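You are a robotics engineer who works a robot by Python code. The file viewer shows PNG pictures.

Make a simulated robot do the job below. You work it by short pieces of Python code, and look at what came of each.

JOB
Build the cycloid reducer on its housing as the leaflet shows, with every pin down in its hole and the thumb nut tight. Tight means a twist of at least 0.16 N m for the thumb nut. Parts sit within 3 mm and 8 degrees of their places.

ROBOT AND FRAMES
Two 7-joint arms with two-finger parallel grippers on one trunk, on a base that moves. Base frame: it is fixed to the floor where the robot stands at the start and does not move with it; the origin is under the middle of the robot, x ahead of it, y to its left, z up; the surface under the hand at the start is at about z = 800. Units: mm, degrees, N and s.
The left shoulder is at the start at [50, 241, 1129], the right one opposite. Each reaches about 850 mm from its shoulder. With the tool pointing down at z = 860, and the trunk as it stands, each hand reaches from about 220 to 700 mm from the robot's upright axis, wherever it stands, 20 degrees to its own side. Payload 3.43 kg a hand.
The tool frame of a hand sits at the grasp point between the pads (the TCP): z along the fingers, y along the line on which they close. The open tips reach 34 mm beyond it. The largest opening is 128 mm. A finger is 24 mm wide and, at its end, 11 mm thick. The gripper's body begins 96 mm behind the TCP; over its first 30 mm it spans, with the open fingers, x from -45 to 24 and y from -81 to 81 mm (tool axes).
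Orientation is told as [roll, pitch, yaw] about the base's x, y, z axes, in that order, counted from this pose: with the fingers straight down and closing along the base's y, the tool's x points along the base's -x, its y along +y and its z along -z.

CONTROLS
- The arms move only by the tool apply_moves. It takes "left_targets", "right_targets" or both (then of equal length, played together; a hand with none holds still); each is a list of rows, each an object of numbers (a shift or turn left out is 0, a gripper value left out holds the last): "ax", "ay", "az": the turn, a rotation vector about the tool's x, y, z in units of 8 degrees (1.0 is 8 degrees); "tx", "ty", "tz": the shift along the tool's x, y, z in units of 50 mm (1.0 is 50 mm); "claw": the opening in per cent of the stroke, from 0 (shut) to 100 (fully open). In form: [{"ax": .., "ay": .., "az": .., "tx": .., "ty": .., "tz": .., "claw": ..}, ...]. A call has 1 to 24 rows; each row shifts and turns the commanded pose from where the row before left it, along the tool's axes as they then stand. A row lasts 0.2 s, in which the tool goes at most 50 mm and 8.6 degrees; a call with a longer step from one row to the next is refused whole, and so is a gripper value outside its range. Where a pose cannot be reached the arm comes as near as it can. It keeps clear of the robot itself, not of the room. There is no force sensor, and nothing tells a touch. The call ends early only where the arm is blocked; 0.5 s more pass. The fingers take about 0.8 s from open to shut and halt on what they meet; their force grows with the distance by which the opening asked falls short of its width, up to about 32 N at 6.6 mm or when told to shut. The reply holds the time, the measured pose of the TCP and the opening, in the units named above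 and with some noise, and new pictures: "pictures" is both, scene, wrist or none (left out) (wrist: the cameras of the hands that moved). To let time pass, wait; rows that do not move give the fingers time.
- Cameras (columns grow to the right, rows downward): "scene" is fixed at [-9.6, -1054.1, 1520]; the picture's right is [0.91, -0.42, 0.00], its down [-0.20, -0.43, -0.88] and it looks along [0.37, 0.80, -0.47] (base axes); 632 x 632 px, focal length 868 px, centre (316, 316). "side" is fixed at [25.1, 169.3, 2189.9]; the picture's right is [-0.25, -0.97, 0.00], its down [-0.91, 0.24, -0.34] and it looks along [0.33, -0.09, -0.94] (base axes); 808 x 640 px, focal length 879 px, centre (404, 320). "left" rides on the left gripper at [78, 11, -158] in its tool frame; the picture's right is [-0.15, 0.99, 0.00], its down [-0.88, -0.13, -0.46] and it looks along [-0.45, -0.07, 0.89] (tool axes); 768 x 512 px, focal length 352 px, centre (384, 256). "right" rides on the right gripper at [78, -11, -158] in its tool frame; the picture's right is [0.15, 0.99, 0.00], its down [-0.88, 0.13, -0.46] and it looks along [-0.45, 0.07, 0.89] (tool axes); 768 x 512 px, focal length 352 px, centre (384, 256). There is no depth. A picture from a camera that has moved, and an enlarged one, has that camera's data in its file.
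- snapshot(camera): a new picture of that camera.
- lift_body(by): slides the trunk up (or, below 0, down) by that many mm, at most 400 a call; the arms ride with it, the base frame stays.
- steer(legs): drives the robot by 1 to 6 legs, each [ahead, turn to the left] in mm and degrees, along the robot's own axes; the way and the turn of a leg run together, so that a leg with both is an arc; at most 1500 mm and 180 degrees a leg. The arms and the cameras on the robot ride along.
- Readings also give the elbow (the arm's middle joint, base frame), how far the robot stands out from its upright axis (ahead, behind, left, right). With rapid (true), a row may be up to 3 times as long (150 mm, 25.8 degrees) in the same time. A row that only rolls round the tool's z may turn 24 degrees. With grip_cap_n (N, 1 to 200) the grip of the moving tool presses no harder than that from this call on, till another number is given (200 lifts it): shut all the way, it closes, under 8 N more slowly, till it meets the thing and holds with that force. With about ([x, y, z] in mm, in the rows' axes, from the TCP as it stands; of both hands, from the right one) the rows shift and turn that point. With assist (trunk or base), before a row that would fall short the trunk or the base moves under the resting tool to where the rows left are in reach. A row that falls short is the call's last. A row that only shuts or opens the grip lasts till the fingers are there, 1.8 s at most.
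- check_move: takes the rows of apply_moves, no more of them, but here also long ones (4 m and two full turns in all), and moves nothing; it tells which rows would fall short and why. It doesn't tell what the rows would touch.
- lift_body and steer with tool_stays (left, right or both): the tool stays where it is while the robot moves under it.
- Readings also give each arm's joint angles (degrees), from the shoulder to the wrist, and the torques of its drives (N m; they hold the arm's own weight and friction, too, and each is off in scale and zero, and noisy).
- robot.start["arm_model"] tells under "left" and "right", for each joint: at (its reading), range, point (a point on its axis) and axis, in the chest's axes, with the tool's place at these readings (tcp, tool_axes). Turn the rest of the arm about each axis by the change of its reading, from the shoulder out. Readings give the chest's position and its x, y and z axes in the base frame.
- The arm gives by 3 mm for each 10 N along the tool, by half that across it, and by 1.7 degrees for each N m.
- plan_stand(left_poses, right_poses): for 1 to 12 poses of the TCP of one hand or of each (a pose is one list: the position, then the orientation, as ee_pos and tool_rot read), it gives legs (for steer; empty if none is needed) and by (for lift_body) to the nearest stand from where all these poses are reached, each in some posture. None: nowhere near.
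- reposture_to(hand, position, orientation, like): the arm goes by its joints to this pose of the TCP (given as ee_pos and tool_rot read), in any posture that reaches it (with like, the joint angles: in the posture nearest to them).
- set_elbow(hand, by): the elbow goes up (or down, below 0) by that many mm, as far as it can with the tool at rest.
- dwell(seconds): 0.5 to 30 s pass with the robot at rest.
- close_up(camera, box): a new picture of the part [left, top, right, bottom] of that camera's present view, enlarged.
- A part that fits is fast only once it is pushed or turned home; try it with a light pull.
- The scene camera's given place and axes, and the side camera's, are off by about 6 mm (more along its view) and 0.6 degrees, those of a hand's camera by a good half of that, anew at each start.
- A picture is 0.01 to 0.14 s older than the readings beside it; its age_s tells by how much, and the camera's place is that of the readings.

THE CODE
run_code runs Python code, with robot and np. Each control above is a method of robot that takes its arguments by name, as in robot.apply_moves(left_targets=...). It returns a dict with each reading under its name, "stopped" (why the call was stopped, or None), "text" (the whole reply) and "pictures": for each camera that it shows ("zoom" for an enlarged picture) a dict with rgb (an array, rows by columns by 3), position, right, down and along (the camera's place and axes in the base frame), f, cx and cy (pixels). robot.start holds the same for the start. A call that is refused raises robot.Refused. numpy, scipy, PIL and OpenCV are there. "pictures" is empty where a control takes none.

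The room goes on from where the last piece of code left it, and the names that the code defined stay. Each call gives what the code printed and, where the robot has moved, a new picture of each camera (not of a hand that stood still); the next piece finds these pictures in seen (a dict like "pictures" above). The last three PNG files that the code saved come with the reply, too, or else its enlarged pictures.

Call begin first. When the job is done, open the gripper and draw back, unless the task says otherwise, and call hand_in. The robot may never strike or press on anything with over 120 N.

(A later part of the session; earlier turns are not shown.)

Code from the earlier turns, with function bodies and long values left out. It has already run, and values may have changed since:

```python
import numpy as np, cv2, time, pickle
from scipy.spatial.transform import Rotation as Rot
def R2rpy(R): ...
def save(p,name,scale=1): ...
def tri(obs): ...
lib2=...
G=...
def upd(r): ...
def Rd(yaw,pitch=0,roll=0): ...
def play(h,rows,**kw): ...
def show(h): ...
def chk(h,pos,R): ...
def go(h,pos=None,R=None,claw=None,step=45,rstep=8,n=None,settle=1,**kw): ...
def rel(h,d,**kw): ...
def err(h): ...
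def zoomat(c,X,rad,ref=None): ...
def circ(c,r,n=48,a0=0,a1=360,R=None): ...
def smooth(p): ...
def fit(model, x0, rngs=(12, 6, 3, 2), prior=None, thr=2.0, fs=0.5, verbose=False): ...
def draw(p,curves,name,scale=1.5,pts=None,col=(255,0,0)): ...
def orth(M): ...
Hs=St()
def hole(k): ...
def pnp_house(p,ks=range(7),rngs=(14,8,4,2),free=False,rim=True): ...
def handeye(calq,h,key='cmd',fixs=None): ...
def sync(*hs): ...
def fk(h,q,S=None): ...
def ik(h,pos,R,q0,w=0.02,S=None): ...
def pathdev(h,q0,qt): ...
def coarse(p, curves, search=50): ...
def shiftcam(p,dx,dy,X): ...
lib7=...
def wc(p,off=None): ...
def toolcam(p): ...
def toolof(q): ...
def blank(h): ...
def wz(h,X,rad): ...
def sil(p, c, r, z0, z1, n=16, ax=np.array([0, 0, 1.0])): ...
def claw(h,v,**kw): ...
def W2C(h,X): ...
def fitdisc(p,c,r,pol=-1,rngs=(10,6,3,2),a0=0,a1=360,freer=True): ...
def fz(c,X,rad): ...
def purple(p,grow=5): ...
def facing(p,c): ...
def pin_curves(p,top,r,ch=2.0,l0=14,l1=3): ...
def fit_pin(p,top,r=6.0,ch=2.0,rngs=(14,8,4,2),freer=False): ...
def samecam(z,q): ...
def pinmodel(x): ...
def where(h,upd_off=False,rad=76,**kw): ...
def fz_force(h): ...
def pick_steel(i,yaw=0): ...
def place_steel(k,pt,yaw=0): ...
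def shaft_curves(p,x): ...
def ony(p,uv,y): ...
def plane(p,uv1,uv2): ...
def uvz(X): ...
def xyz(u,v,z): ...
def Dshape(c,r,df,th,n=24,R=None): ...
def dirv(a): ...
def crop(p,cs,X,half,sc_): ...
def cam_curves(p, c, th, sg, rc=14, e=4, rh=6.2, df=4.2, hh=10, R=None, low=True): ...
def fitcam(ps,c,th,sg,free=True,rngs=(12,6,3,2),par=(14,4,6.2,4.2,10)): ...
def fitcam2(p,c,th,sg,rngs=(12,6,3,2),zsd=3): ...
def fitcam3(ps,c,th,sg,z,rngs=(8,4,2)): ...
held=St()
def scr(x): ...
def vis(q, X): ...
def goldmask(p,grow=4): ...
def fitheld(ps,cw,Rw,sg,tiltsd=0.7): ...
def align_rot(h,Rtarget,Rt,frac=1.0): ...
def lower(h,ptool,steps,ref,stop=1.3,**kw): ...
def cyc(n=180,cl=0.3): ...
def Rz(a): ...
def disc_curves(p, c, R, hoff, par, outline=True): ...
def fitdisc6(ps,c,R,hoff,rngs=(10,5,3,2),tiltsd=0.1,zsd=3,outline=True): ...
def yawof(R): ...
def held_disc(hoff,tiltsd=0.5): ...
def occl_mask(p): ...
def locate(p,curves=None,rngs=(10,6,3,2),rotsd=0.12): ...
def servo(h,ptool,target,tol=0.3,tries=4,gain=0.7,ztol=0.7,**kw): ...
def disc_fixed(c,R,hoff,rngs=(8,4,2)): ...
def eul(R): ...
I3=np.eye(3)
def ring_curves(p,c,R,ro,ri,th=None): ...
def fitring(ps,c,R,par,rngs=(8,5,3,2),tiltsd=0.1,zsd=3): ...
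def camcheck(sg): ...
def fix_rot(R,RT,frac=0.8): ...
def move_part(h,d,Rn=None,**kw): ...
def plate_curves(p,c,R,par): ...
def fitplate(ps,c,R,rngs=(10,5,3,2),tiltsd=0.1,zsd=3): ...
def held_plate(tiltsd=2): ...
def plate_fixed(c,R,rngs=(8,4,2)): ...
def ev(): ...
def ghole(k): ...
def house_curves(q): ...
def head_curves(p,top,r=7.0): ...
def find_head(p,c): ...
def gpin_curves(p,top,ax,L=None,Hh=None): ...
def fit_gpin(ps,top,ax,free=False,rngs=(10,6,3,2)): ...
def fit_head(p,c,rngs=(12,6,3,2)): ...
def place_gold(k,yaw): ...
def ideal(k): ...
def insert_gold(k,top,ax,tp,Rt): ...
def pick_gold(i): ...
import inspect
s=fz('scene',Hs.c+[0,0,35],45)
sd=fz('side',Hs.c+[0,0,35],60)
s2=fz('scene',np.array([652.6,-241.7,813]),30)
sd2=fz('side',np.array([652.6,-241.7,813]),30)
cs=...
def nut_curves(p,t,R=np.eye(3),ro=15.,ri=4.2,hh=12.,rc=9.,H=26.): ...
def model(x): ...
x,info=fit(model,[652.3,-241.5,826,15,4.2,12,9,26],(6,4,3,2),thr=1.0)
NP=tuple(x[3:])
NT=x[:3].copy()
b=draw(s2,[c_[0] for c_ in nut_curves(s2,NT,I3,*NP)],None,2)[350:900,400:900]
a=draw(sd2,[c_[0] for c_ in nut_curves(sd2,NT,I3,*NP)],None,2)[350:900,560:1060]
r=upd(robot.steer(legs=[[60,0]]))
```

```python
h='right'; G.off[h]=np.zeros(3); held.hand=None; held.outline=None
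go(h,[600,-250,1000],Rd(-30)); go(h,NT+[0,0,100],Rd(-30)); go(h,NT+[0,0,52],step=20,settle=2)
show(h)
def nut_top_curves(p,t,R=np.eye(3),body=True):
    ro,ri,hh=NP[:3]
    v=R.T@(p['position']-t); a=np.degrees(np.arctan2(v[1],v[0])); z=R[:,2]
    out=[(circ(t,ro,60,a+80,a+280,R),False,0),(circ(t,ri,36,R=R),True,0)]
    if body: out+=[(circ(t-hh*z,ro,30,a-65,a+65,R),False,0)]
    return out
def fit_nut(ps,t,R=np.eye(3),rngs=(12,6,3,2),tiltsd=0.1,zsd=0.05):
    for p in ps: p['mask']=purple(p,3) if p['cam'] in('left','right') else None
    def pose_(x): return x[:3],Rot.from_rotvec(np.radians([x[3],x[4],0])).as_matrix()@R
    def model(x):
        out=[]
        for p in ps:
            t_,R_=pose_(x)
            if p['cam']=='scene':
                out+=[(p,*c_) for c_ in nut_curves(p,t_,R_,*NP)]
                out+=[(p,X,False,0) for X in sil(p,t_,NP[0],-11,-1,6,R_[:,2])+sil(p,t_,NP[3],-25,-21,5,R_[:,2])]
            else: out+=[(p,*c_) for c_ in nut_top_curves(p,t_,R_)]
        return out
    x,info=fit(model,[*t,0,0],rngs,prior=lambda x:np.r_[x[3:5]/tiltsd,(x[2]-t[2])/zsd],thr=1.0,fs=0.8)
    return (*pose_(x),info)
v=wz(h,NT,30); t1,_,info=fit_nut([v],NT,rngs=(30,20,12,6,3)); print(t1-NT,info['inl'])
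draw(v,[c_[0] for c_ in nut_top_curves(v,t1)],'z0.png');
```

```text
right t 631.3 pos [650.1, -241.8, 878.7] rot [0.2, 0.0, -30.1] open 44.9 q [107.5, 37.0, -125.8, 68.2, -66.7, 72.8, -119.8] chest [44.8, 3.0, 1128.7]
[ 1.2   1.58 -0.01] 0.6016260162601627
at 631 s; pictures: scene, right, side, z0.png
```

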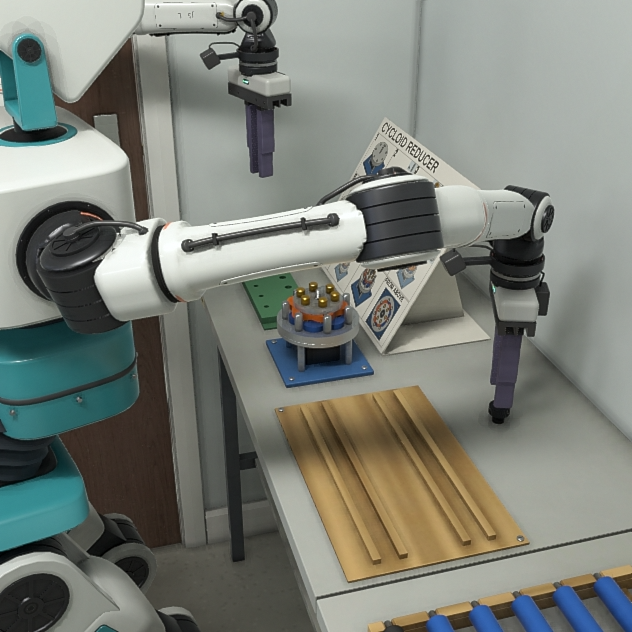

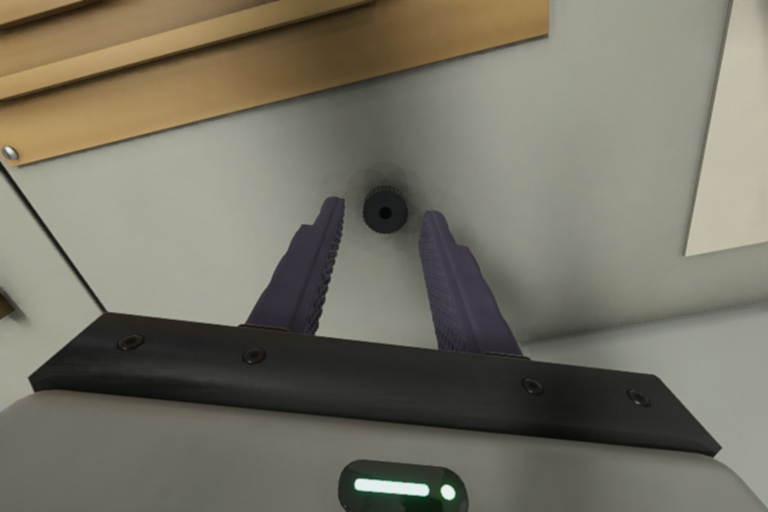

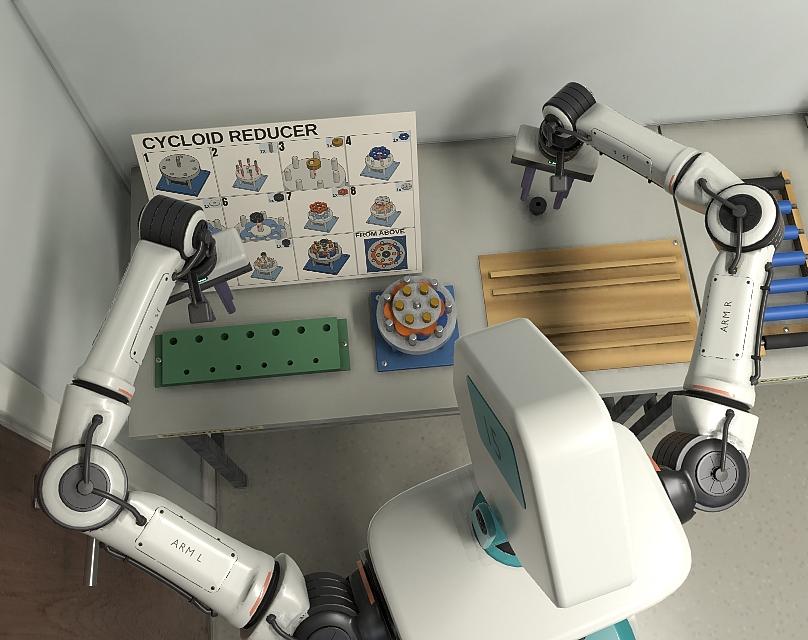

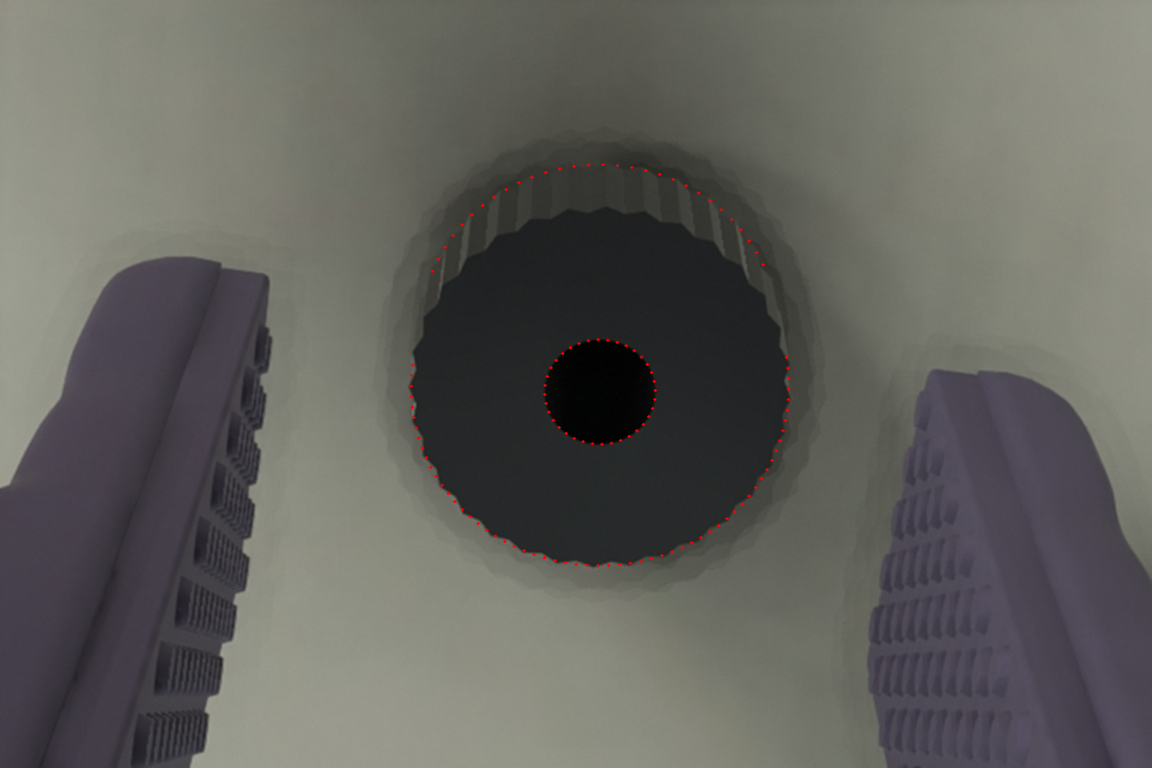

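```python
go(h,t1+[0,0,22.5],step=10,settle=2)
for it in range(4):
    v=wz(h,t1,25); t2,_,info=fit_nut([v],t1,rngs=(16,10,6,3)); tp,Rt=toolof(v); d=Rt.T@(t2-tp); print('in tool',d,round(info['inl'],2))
    e=d-[0,0,22.5]
    if abs(e[0])<0.35 and abs(e[1])<0.5 or it==3: break
    rel(h,Rt@e*0.7,settle=2)
s=fz('scene',NT,30)
a=draw(v,[c_[0] for c_ in nut_top_curves(v,t2)],None,1)
save(np.hstack([a,s['rgb'][60:572]]),'z0.png')
```

```text
in tool [ 0.05 -0.33 22.52] 0.58
at 633 s; pictures: scene, right, side, z0.png
```

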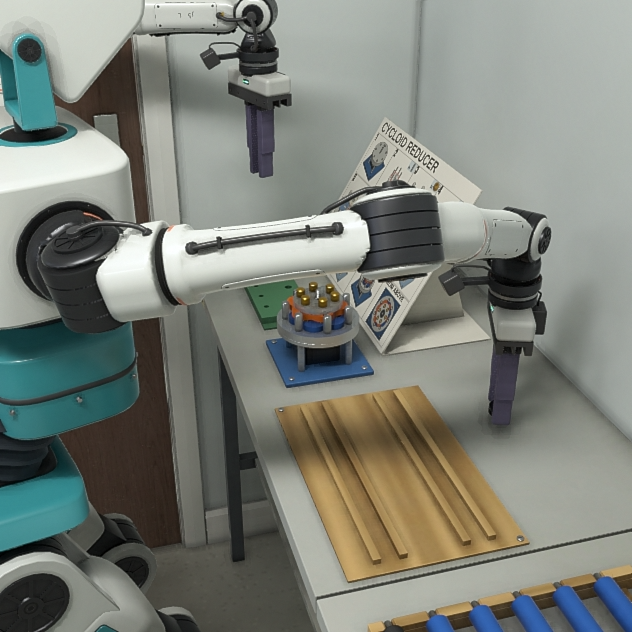

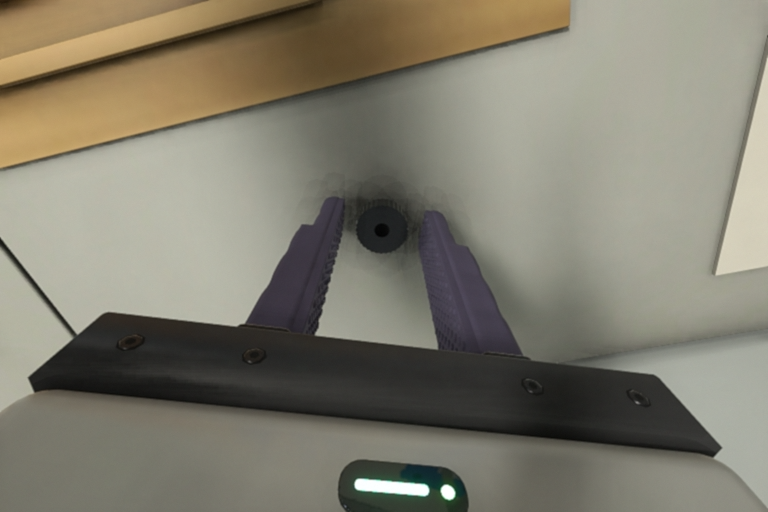

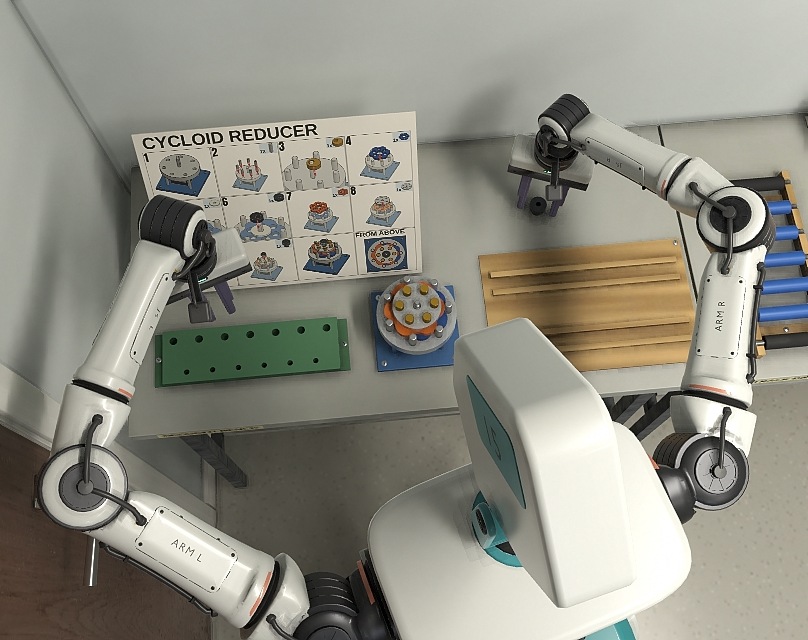

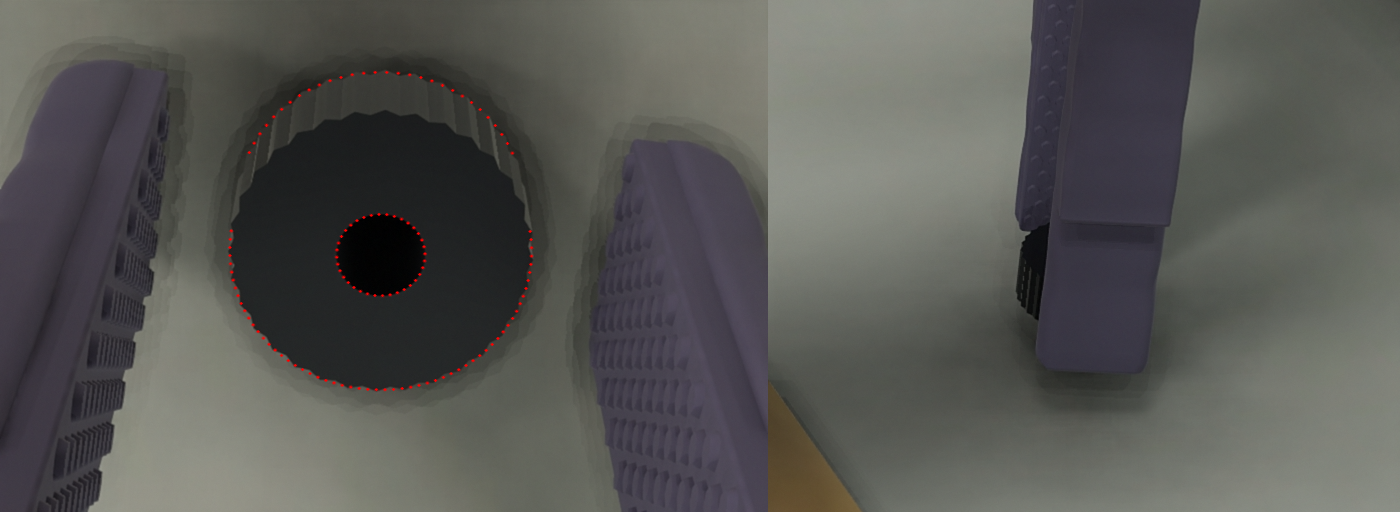

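```python
o=claw(h,0,grip_cap_n=20); r=play(h,[{},{},{}]); print('opening',o,r['right_opening'])
assert 27<r['right_opening']<31
rel(h,[0,0,15],step=6); rel(h,[0,0,140])
v=toolcam(zoomat(h,[0,0,25],25,toolcam(blank(h))))
go(h,[520,-150,1010],Rd(-70)); go(h,Hs.c+[0,0,47.3+48.5+30],Rd(-115),settle=2)
show(h)
held.hand='right'; held.outline=None
tp,Rt,info=where(h,True,rngs=(16,10,6,3,2)); print(G.off[h],info['inl'],R2rpy(Rt)); q=G.lastq
t0=tp+Rt@np.array([0,0,22.5])
zl=samecam(wz(h,t0,25),q); s=fz('scene',t0-[0,0,25],30)
t,R,info=fit_nut([zl,s],t0,I3,rngs=(12,6,3,2),tiltsd=1.5,zsd=3); print(t-t0,eul(R),info['inl'],'in tool',Rt.T@(t-tp))
a=draw(zl,[c_[0] for c_ in nut_top_curves(zl,t,R)],None,1)
b=draw(s,[c_[0] for c_ in nut_curves(s,t,R,*NP)],None,1.5)[200:712,200:750]
save(np.hstack([a,b]),'z0.png')
```

```text
opening 28.9 28.9
right t 640.8 pos [493.6, 20.5, 1003.4] rot [-0.1, 0.0, -115.0] open 28.9 q [130.3, 10.3, -123.3, 89.9, -47.6, 71.4, 2.1] chest [44.4, 3.1, 1131.5]
[ 0.01 -1.08  1.06] 0.6809605488850772 [  -0.1     0.51 -114.47]
[-0.06 -0.33 -0.22] [0.2  0.67 0.  ] 0.7656903765690377 in tool [-0.33  0.08 22.72]
at 641 s; pictures: scene, right, side, z0.png
```

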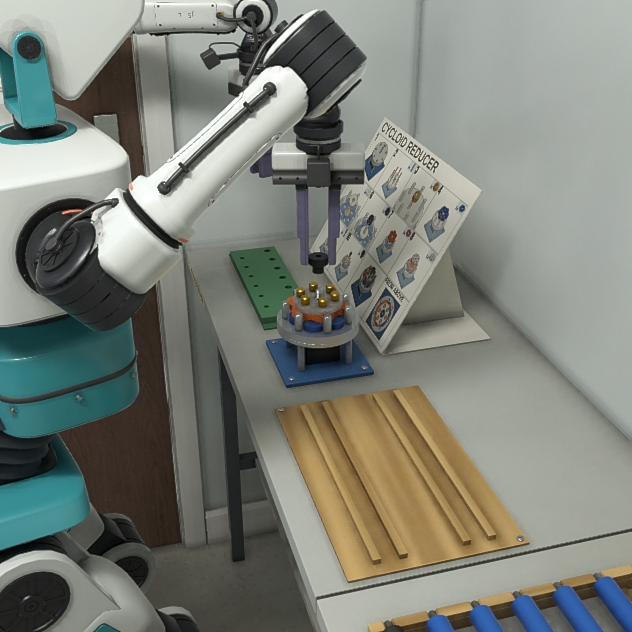

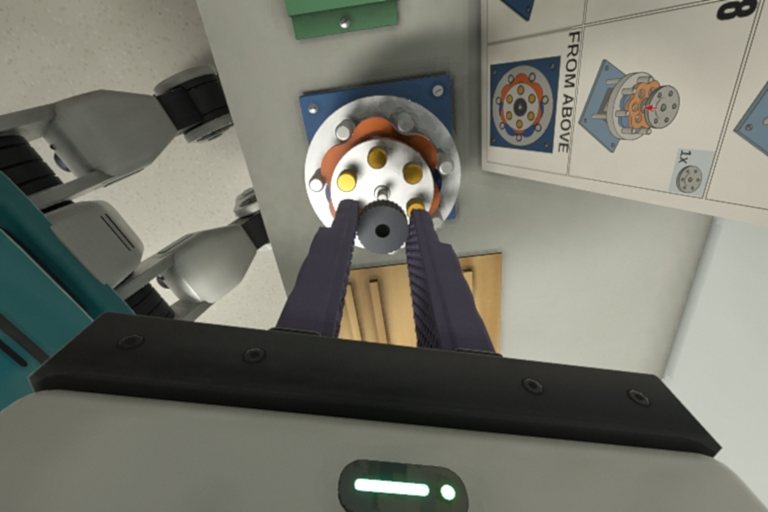

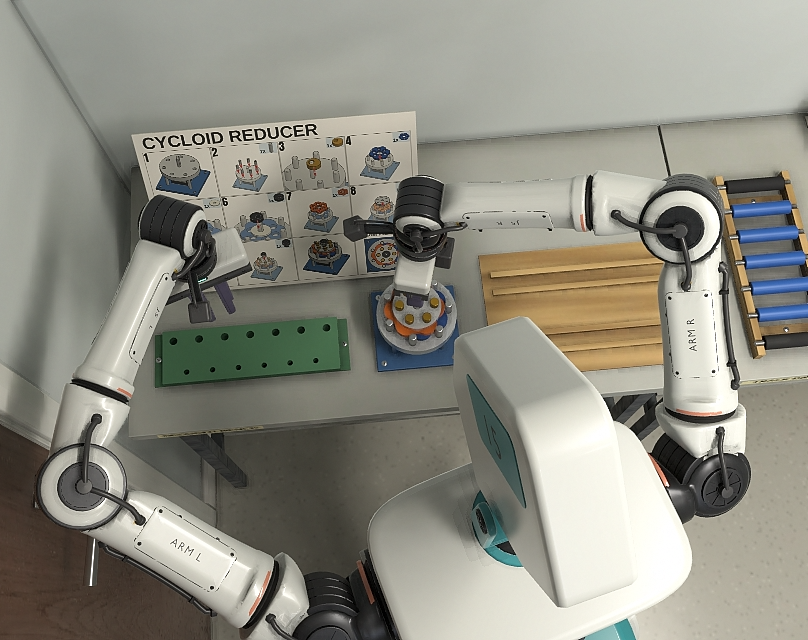

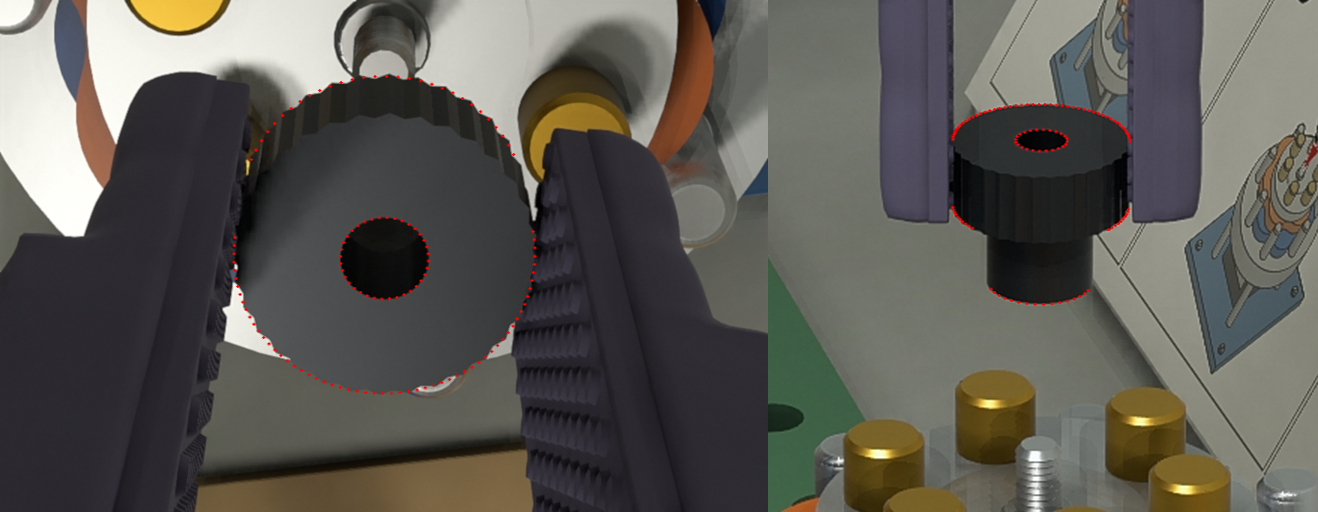

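```python
held.top=Rt.T@(t-tp); held.ax=Rt.T@R[:,2]
G.yaw=-115.
def roll(dyaw,step=20,dz=0.,settle=1,dxy=(0,0),**kw):
    # turn the right hand about the vertical by dyaw (neg = clockwise seen from above)
    h='right'; p0,Ra=G.cmd[h]; G.yaw+=dyaw; Rb=Rd(G.yaw)
    n=int(np.ceil(abs(dyaw)/step-1e-9)); rows=[]; d=np.array([dxy[0],dxy[1],dz])
    for i in range(n):
        Rc=Rd(G.yaw-dyaw+dyaw*i/n); t=Rc.T@d/n/50
        row={'az':float(-dyaw/n/8)}
        if np.any(d!=0): row.update(tx=float(t[0]),ty=float(t[1]),tz=float(t[2]))
        rows.append(row)
    rows+=[{} for i in range(settle)]
    r=play(h,rows,**kw); G.cmd[h]=(p0+d,Rb)
    e,er=err(h)
    if r['stopped'] or np.linalg.norm(e)>5 or np.linalg.norm(er)>2.5:
        print('!! off',e,er,r['stopped']); print(r['text'][:400]); raise RuntimeError('roll fell short')
    return r
print(G.cmd[h][1]-Rd(-115))
run=[]
for dy in (50,50,50,-150,-50,-50,-40,140):
    r=roll(dy)
    tp,Rt,info=where(h); c=tp+Rt@(held.top+[0,0,13])
    print(G.yaw,'off',tp-G.cmd[h][0],'nut',c-Hs.c,'tilt',R2rpy(Rt)[:2],round(info['inl'],2),'q',r['right_joint angles'],'tq',r['right_joint torques'][4:],'t',r['time'])
    run.append((G.yaw,tp-G.cmd[h][0],c-Hs.c))
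save(fz('scene',Hs.c+[0,0,60],45)['rgb'],'z0.png')
```

```text
[[0. 0. 0.]
 [0. 0. 0.]
 [0. 0. 0.]]
-65.0 off [ 0.79 -0.57  1.07] nut [ 1.12 -0.7  91.14] tilt [0.27 0.12] 0.62 q [124.3, 13.7, -114.9, 89.9, -55.9, 76.9, -43.2] tq [0.03, -0.09, -0.03] t 642.0
-15.0 off [ 0.67 -0.56  0.91] nut [ 0.85 -0.51 90.99] tilt [0.02 0.27] 0.63 q [118.6, 15.6, -107.4, 89.6, -62.1, 82.4, -90.2] tq [0.11, -0.04, 0.08] t 643.3
35.0 off [ 1.18 -0.34  1.12] nut [ 1.18  0.03 91.2 ] tilt [0.35 0.18] 0.75 q [114.5, 16.8, -101.8, 89.5, -66.3, 86.3, -138.7] tq [0.16, 0.08, 0.08] t 644.5
-115.0 off [ 0.65 -0.76  0.58] nut [ 0.65 -1.05 90.66] tilt [0.06 0.1 ] 0.69 q [130.1, 10.5, -122.6, 89.8, -48.2, 71.9, 2.3] tq [0.01, -0.08, 0.06] t 646.8
-165.0 off [ 0.43 -0.49  1.09] nut [ 0.15 -0.5  91.17] tilt [-0.24  0.09] 0.73 q [134.8, 7.1, -129.7, 89.7, -40.4, 67.5, 47.5] tq [0.02, -0.04, -0.03] t 647.8
-215.0 off [ 0.5  -0.99  1.54] nut [ 0.22 -0.64 91.62] tilt [-0.33 -0.16] 0.76 q [135.4, 6.8, -130.3, 90.0, -39.8, 66.9, 97.2] tq [0.13, 0.08, 0.0] t 648.9
-255.0 off [ 0.3  -0.09  1.6 ] nut [ 0.26  0.38 91.68] tilt [-0.3  -0.22] 0.82 q [135.9, 6.3, -130.9, 90.2, -39.1, 66.4, 136.6] tq [0.11, -0.03, -0.04] t 649.6
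-115.0 off [ 0.37 -0.35  0.83] nut [ 0.51 -0.62 90.91] tilt [0.26 0.24] 0.69 q [119.4, 15.5, -108.4, 90.0, -61.6, 81.3, 9.8] tq [0.19, -0.07, 0.06] t 651.5
at 652 s; pictures: scene, side, z0.png
```

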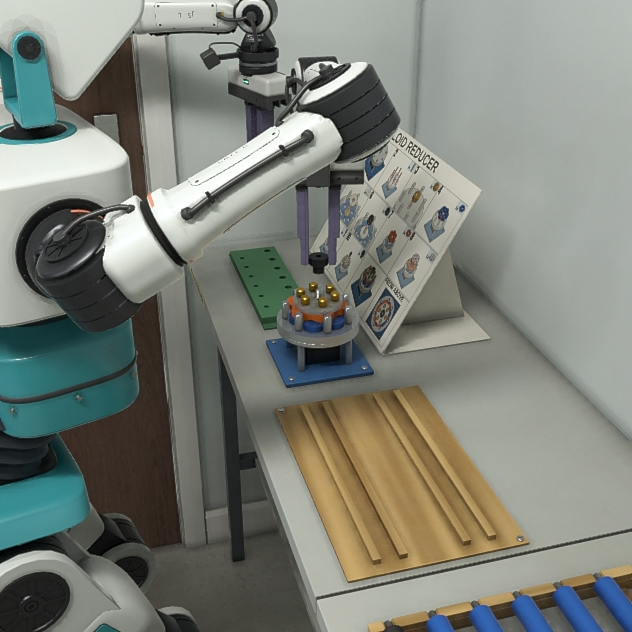

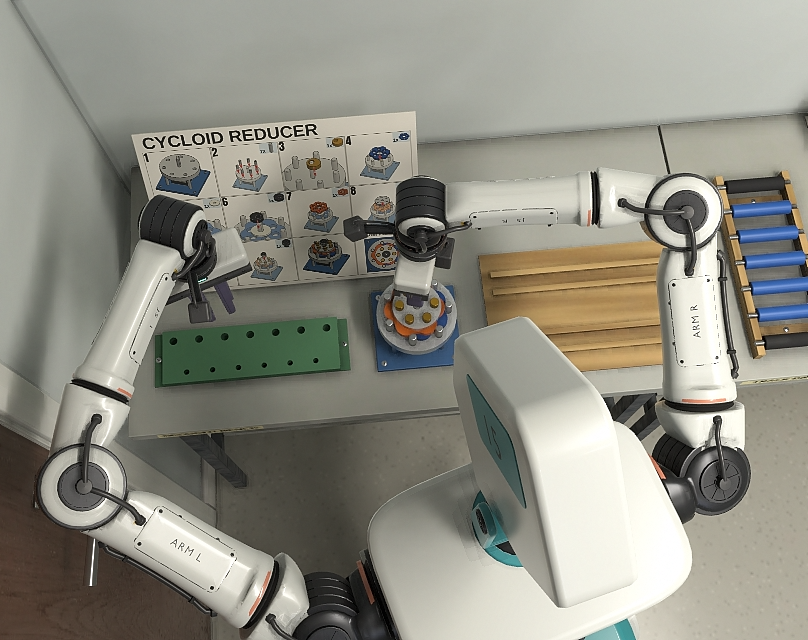

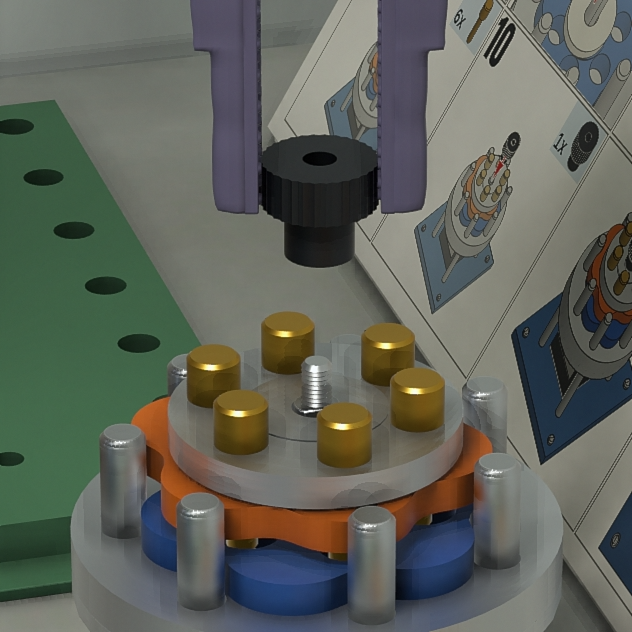

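```python
s=fz('scene',Hs.c+[0,0,50],25); tp,Rt,info=where(h,True); zl=samecam(wz(h,Hs.c+[0,0,45],20),G.lastq)
TT=Hs.c+[0,0,47.3]
def model(x):
    t=x[:3]; out=[]
    for p in (s,zl):
        a=facing(p,t); out+=[(p,X,False,0) for X in sil(p,t,4.0,-8,-2,10)]
    out+=[(s,circ(t,3,12,facing(s,t)+130,facing(s,t)+230),False,0)]
    return out
x,info=fit(model,TT,(8,5,3),prior=lambda x:(x-TT)*0.3); print('thread top',x-Hs.c,info['inl'])
a=draw(zl,[circ(TT,3,24),circ(TT-[0,0,1],4,24),circ(Hs.c+[0,0,35.3],6,30)],None,1); b=draw(s,[circ(TT,3,14),circ(TT-[0,0,12],6,20)],None,2)[376:888,376:888]
save(np.hstack([a,b]),'z1.png')
roll(150)
held.bot=held.top+held.ax*-26; print(held.bot)
go(h,W2C(h,TT+[0,0,4])-Rd(G.yaw)@held.bot,step=10,settle=2)
servo(h,held.bot,TT+[0,0,3],tol=0.35,tries=5,gain=0.6)
s=fz('scene',Hs.c+[0,0,55],25); save(s['rgb'],'z0.png')
```

```text
thread top [-0.42 -1.17 47.62] 0.7021276595744681
[-0.6  -0.19 48.72]
  servo err [-0.66 -0.01 -1.3 ] 0.76 tilt [ 0.4  -0.02 35.07]
  servo err [-0.67  0.09 -0.69] 0.77 tilt [ 0.4  -0.01 35.28]
  servo err [ 0.13 -0.35 -0.39] 0.76 tilt [ 0.38 -0.02 35.29]
  servo err [ 0.13 -0.34 -0.16] 0.76 tilt [ 0.37 -0.01 35.32]
  servo err [ 0.08 -0.33  0.12] 0.75 tilt [ 0.39 -0.03 35.33]
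at 658 s; pictures: scene, right, side, z1.png, z0.png
```

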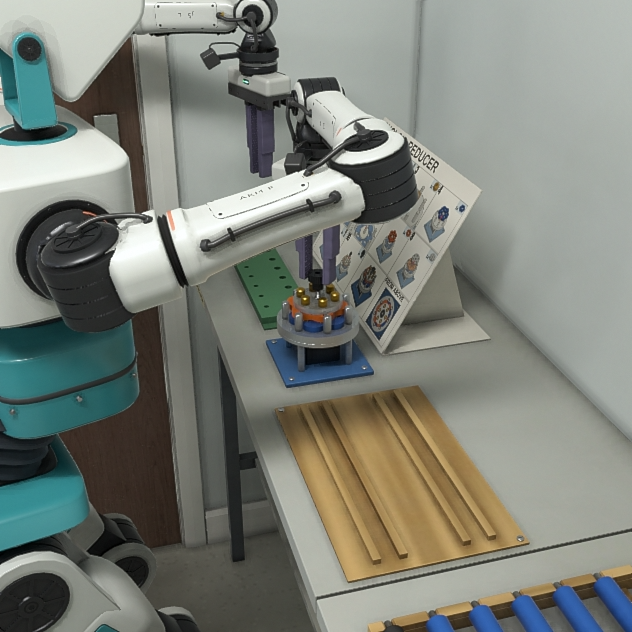

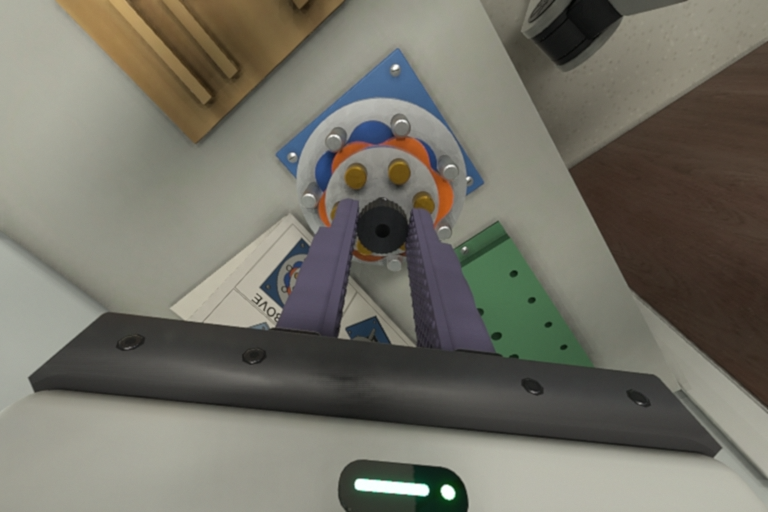

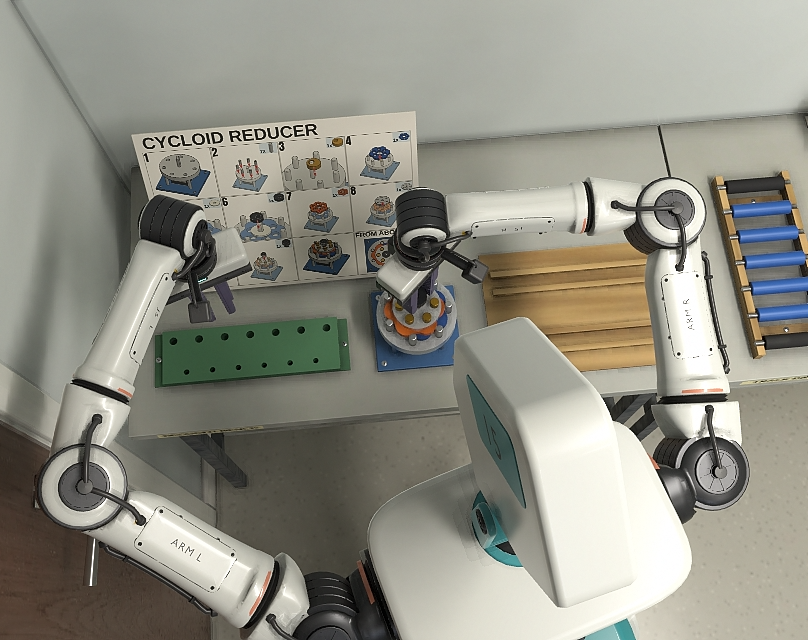

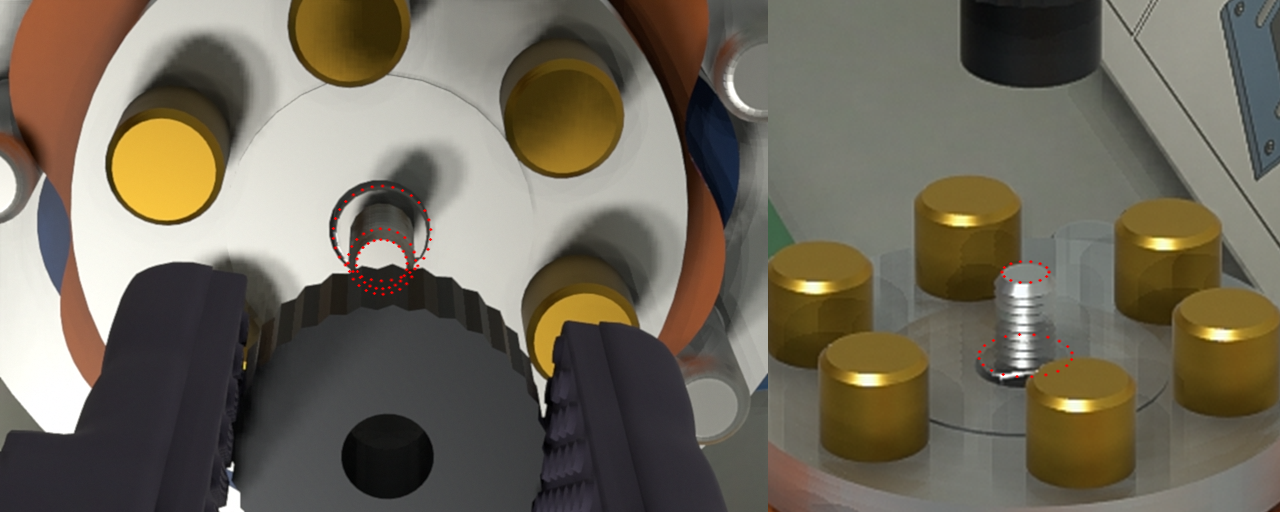

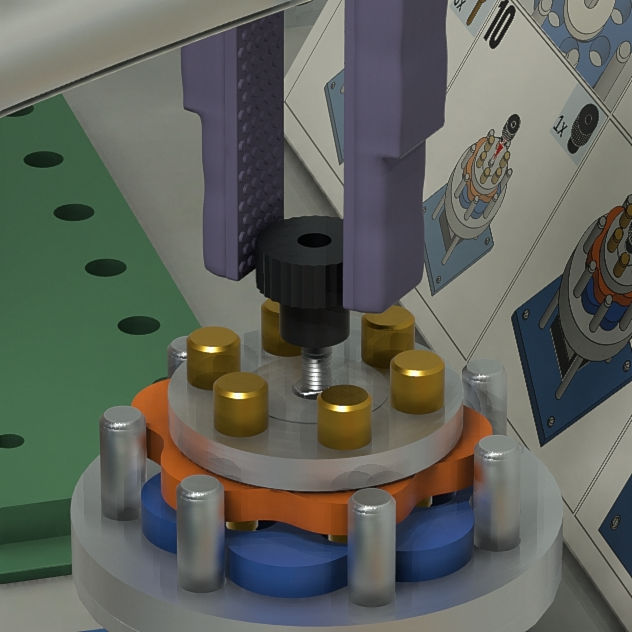

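```python
ok,b,lag=lower(h,held.bot,[2,1.2,1,1,1,1,1,1,1],TT,stop=1.1)
s=fz('scene',Hs.c+[0,0,55],25); v=toolcam(zoomat(h,[0,0,25],25,toolcam(blank(h))))
a=draw(v,[circ(held.top,4.32,30),circ(held.top,14.74,60)],None,1)
save(np.hstack([a,s['rgb'][60:572]]),'z0.png')
```

```text
at [-0.13  0.38  0.49] lag [-0.03  0.03 -0.39] 0.77 [13.95, 1.51, 6.09, -0.99]
  at [-0.07  0.32 -0.81] lag [ 0.03 -0.03 -0.48] 0.75 [14.23, 1.56, 6.39, -0.79]
  at [-0.04  0.3  -1.12] lag [ 0.03 -0.05  0.2 ] 0.77 [14.06, 1.08, 6.4, -1.22]
  at [-0.28 -0.49 -2.79] lag [-0.2  -0.85 -0.46] 0.74 [14.16, 1.22, 6.05, -1.15]
  at [-0.47 -0.05 -3.99] lag [-0.51 -0.41 -0.66] 0.74 [13.83, 0.46, 5.72, -0.55]
  at [-0.28 -0.44 -4.96] lag [-0.36 -0.86 -0.64] 0.76 [13.32, 1.1, 5.95, -0.44]
  at [-0.29 -0.45 -5.31] lag [-0.33 -0.88  0.01] 0.75 [13.24, 1.01, 5.62, -0.11]
  at [ 0.14 -0.31 -6.43] lag [ 0.08 -0.66 -0.11] 0.76 [13.17, 0.24, 6.23, -0.04]
  at [ 0.15 -0.32 -6.44] lag [ 0.1  -0.69  0.88] 0.77 [12.35, -0.13, 5.59, 0.13]
at 664 s; pictures: scene, right, side, z0.png
```

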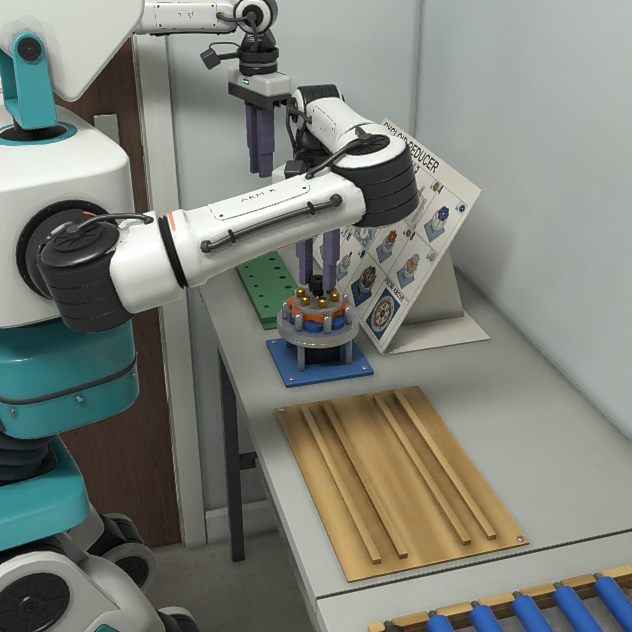

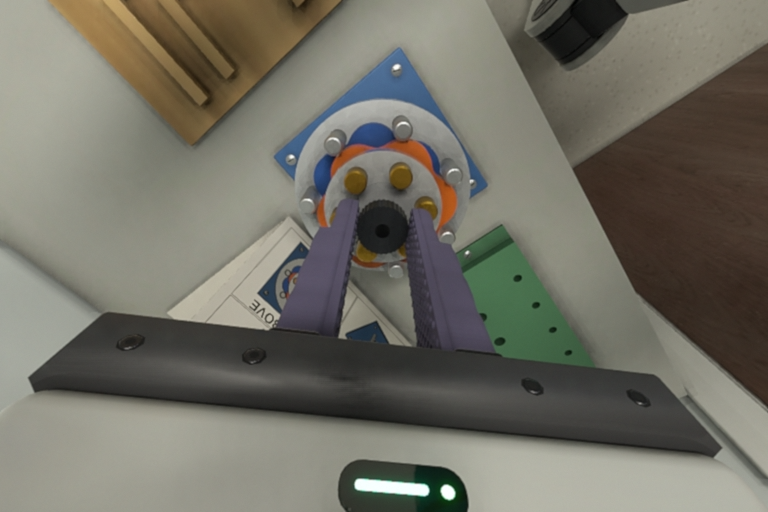

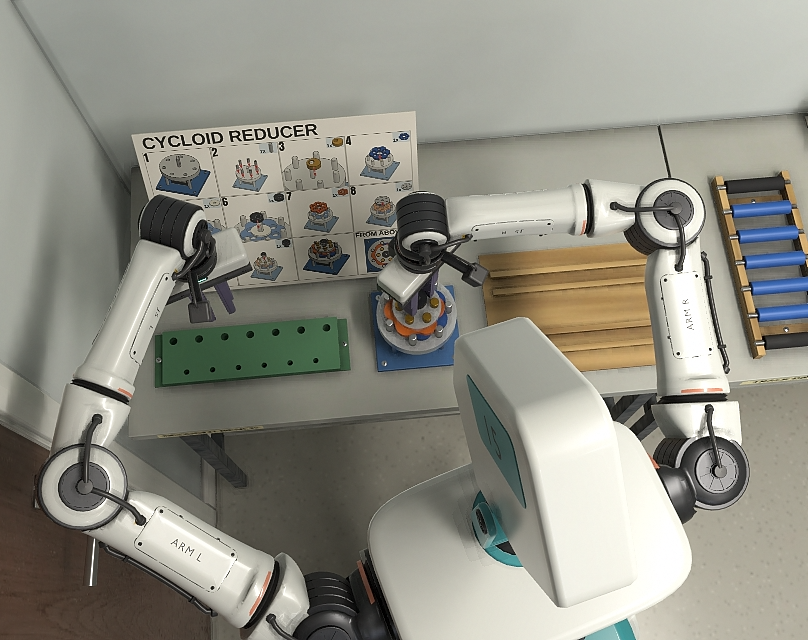

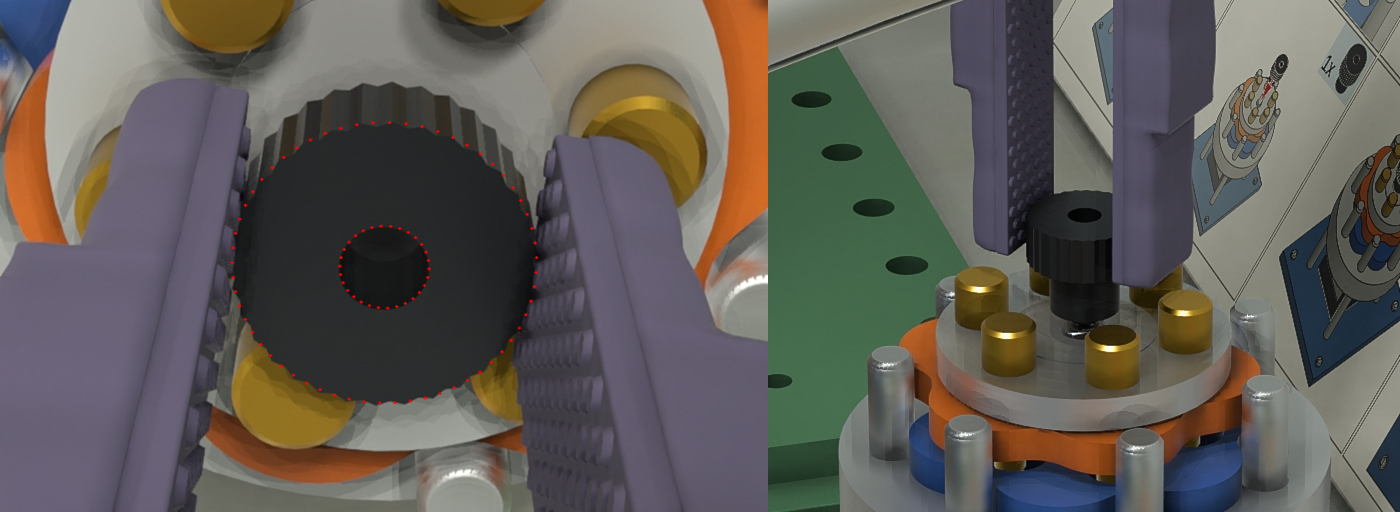

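```python
def tq7(n=5):
    v=[]
    for i in range(n):
        r=upd(robot.apply_moves(right_targets=[{}])); v.append(r['right_joint torques'])
    return np.mean(v,0)
def state(n=2,ptool=None):
    tp,Rt,info=where(h); lag=tp-G.cmd[h][0]-G.off[h]; b=tp+Rt@held.bot-Hs.c; T=tq7(n)
    print('yaw',G.yaw,'true',round((yawof(Rt)-G.yaw+180)%360-180,2),'bot',b,'lag',lag,round(info['inl'],2),'tq',T,'o',G.S['right_opening'])
    return b,lag,T
rel(h,[0,0,-0.6],settle=2); b,lag,T=state()
for i in range(6):
    roll(-48,step=8,dz=-0.17)
    b,lag,T=state()
    if abs(T[6])>0.25 or lag[2]<-2: break
s=fz('scene',Hs.c+[0,0,55],25); v=toolcam(zoomat(h,[0,0,25],25,toolcam(blank(h))))
a=draw(v,[circ(held.top,4.32,30),circ(held.top,14.74,60)],None,1)
save(np.hstack([a,s['rgb'][60:572]]),'z0.png')
```

```text
yaw 35.0 true -179.77 bot [ 0.13 -0.3  40.83] lag [ 0.09 -0.63  1.45] 0.77 tq [12.63 -0.04  5.33 -0.27  0.81  0.05  0.02] o 28.7
yaw -13.0 true -179.11 bot [-0.06 -0.39 40.45] lag [-0.17 -0.28  1.25] 0.67 tq [12.74  0.9   4.87 -0.63  0.52  0.63  0.04] o 28.7
yaw -61.0 true -179.08 bot [-0.2  -0.09 40.31] lag [-0.    0.39  1.27] 0.64 tq [12.71  1.38  4.63 -0.72  0.54  0.71  0.05] o 28.6
yaw -109.0 true -179.38 bot [-0.39  0.   40.02] lag [0.08 0.25 1.15] 0.7 tq [12.25  1.02  4.33 -0.52  1.1   1.04  0.06] o 28.7
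yaw -157.0 true -179.11 bot [-0.45 -0.04 39.92] lag [ 0.29 -0.14  1.22] 0.72 tq [11.57  0.59  4.62  0.12  1.33  0.93  0.04] o 28.6
yaw -205.0 true -179.49 bot [-0.28  0.36 39.8 ] lag [ 0.46 -0.21  1.27] 0.78 tq [11.59  1.13  3.92 -1.19  0.73  0.68 -0.01] o 28.6
yaw -253.0 true -179.38 bot [ 0.12  0.34 39.53] lag [ 0.43 -0.27  1.17] 0.75 tq [12.06  1.8   4.46 -1.43  1.12  0.7   0.03] o 28.6
at 678 s; pictures: scene, right, side, z0.png
```

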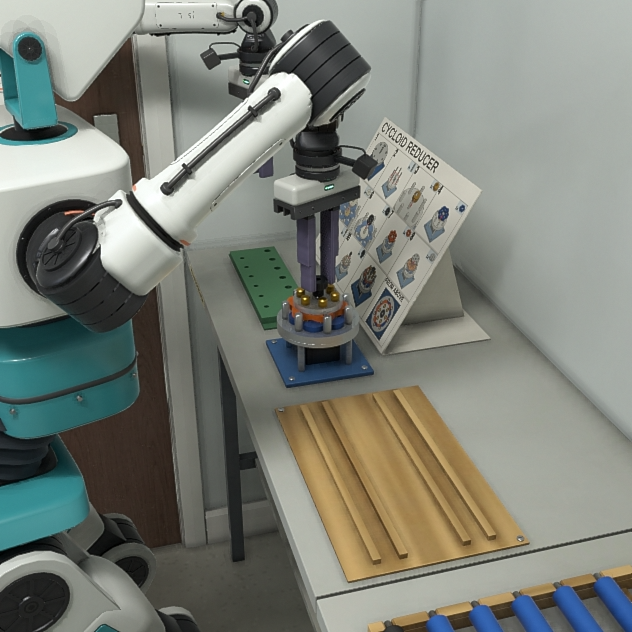

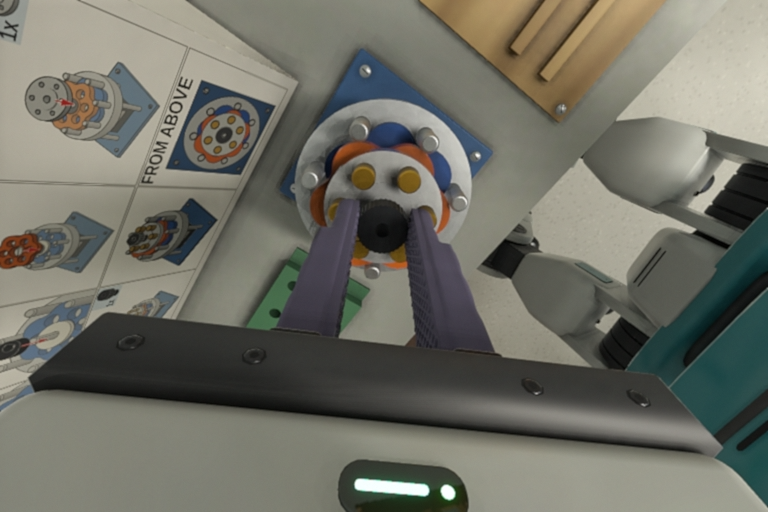

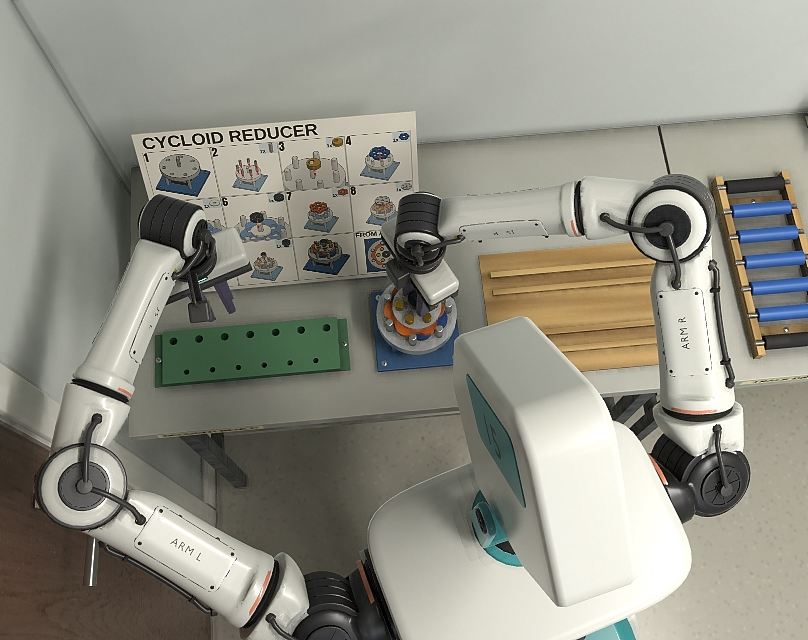

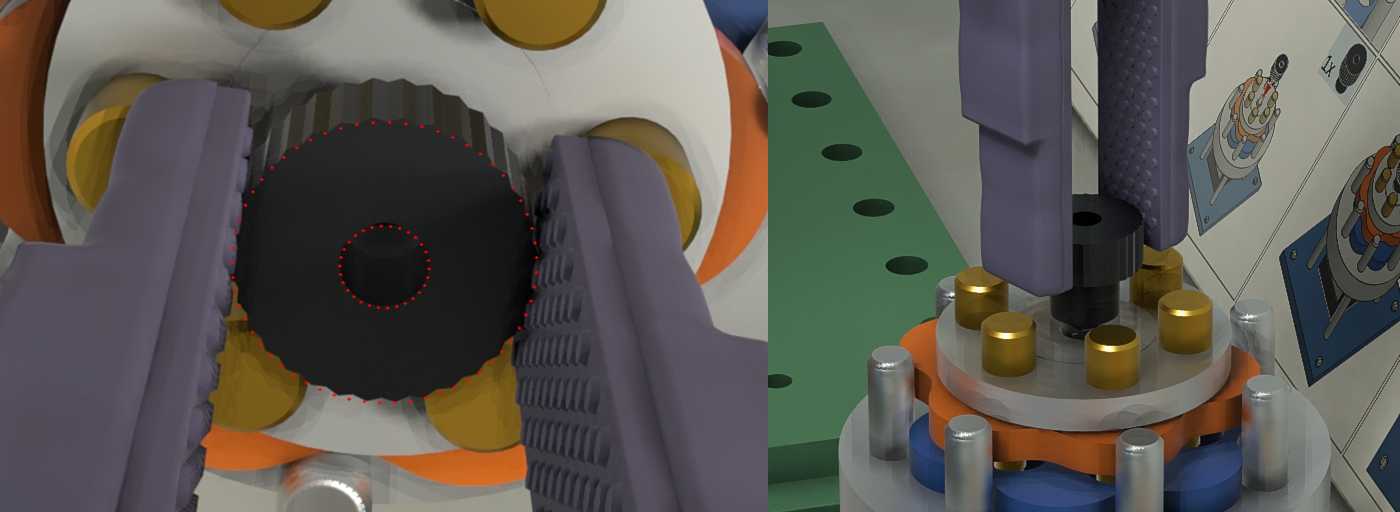

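```python
rel(h,[0,0,2.6],settle=2); b,lag,T=state()
assert b[2]<40.2
rel(h,[0,0,-1.4],settle=2); b,lag,T=state()
print('open',claw(h,31))
def nutz():
    s=fz('scene',Hs.c+[0,0,55],25); tp,Rt,info=where(h); zl=samecam(wz(h,Hs.c+[0,0,G.ntop],25),G.lastq)
    t,R,info=fit_nut([zl],Hs.c+[0,0,G.ntop],I3,rngs=(8,5,3),tiltsd=0.1,zsd=0.05)
    # height from the scene camera, with the nut on the shaft's axis
    c0=Hs.c+np.array([-0.35,0.1,0])
    def model(x): return [(s,*c_) for c_ in nut_curves(s,c0+[0,0,x[0]],I3,*NP)]
    s['mask']=purple(s,2)
    x,inf=fit(model,[G.ntop],(5,3,2),thr=1.0)
    G.ntop=x[0]; d=Rt.T@(Hs.c+[0,0,x[0]]-tp)
    print(' nut top',round(x[0],2),'bottom',round(x[0]-26,2),round(inf['inl'],2),inf['n'],'wrist xy',(t-Hs.c)[:2],'in tool',d)
    G.fitim=np.hstack([draw(zl,[c_[0] for c_ in nut_top_curves(zl,t)],None,1),draw(s,[c_[0] for c_ in nut_curves(s,c0+[0,0,x[0]],I3,*NP)],None,2)[376:888,376:888]])
    return d
G.ntop=65.5
roll(138); d=nutz(); save(G.fitim,'z0.png')
roll(150); d=nutz(); save(G.fitim,'z1.png')
```

```text
yaw -253.0 true -179.6 bot [ 0.09  0.32 39.5 ] lag [ 0.46 -0.29 -1.46] 0.78 tq [13.7   1.84  5.15 -1.83  1.08  0.93  0.06] o 28.6
yaw -253.0 true -179.63 bot [ 0.1   0.32 39.52] lag [ 0.5  -0.25 -0.04] 0.78 tq [12.68  1.62  4.98 -1.76  1.13  0.86  0.06] o 28.6
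open 39.5
 nut top 65.16 bottom 39.16 0.67 108 wrist xy [-0.22 -0.5 ] in tool [ 2.3   1.18 23.93]
 nut top 65.17 bottom 39.17 0.74 78 wrist xy [ 0.09 -0.17] in tool [-1.21 -0.1  24.47]
at 686 s; pictures: scene, right, side, z0.png, z1.png
```

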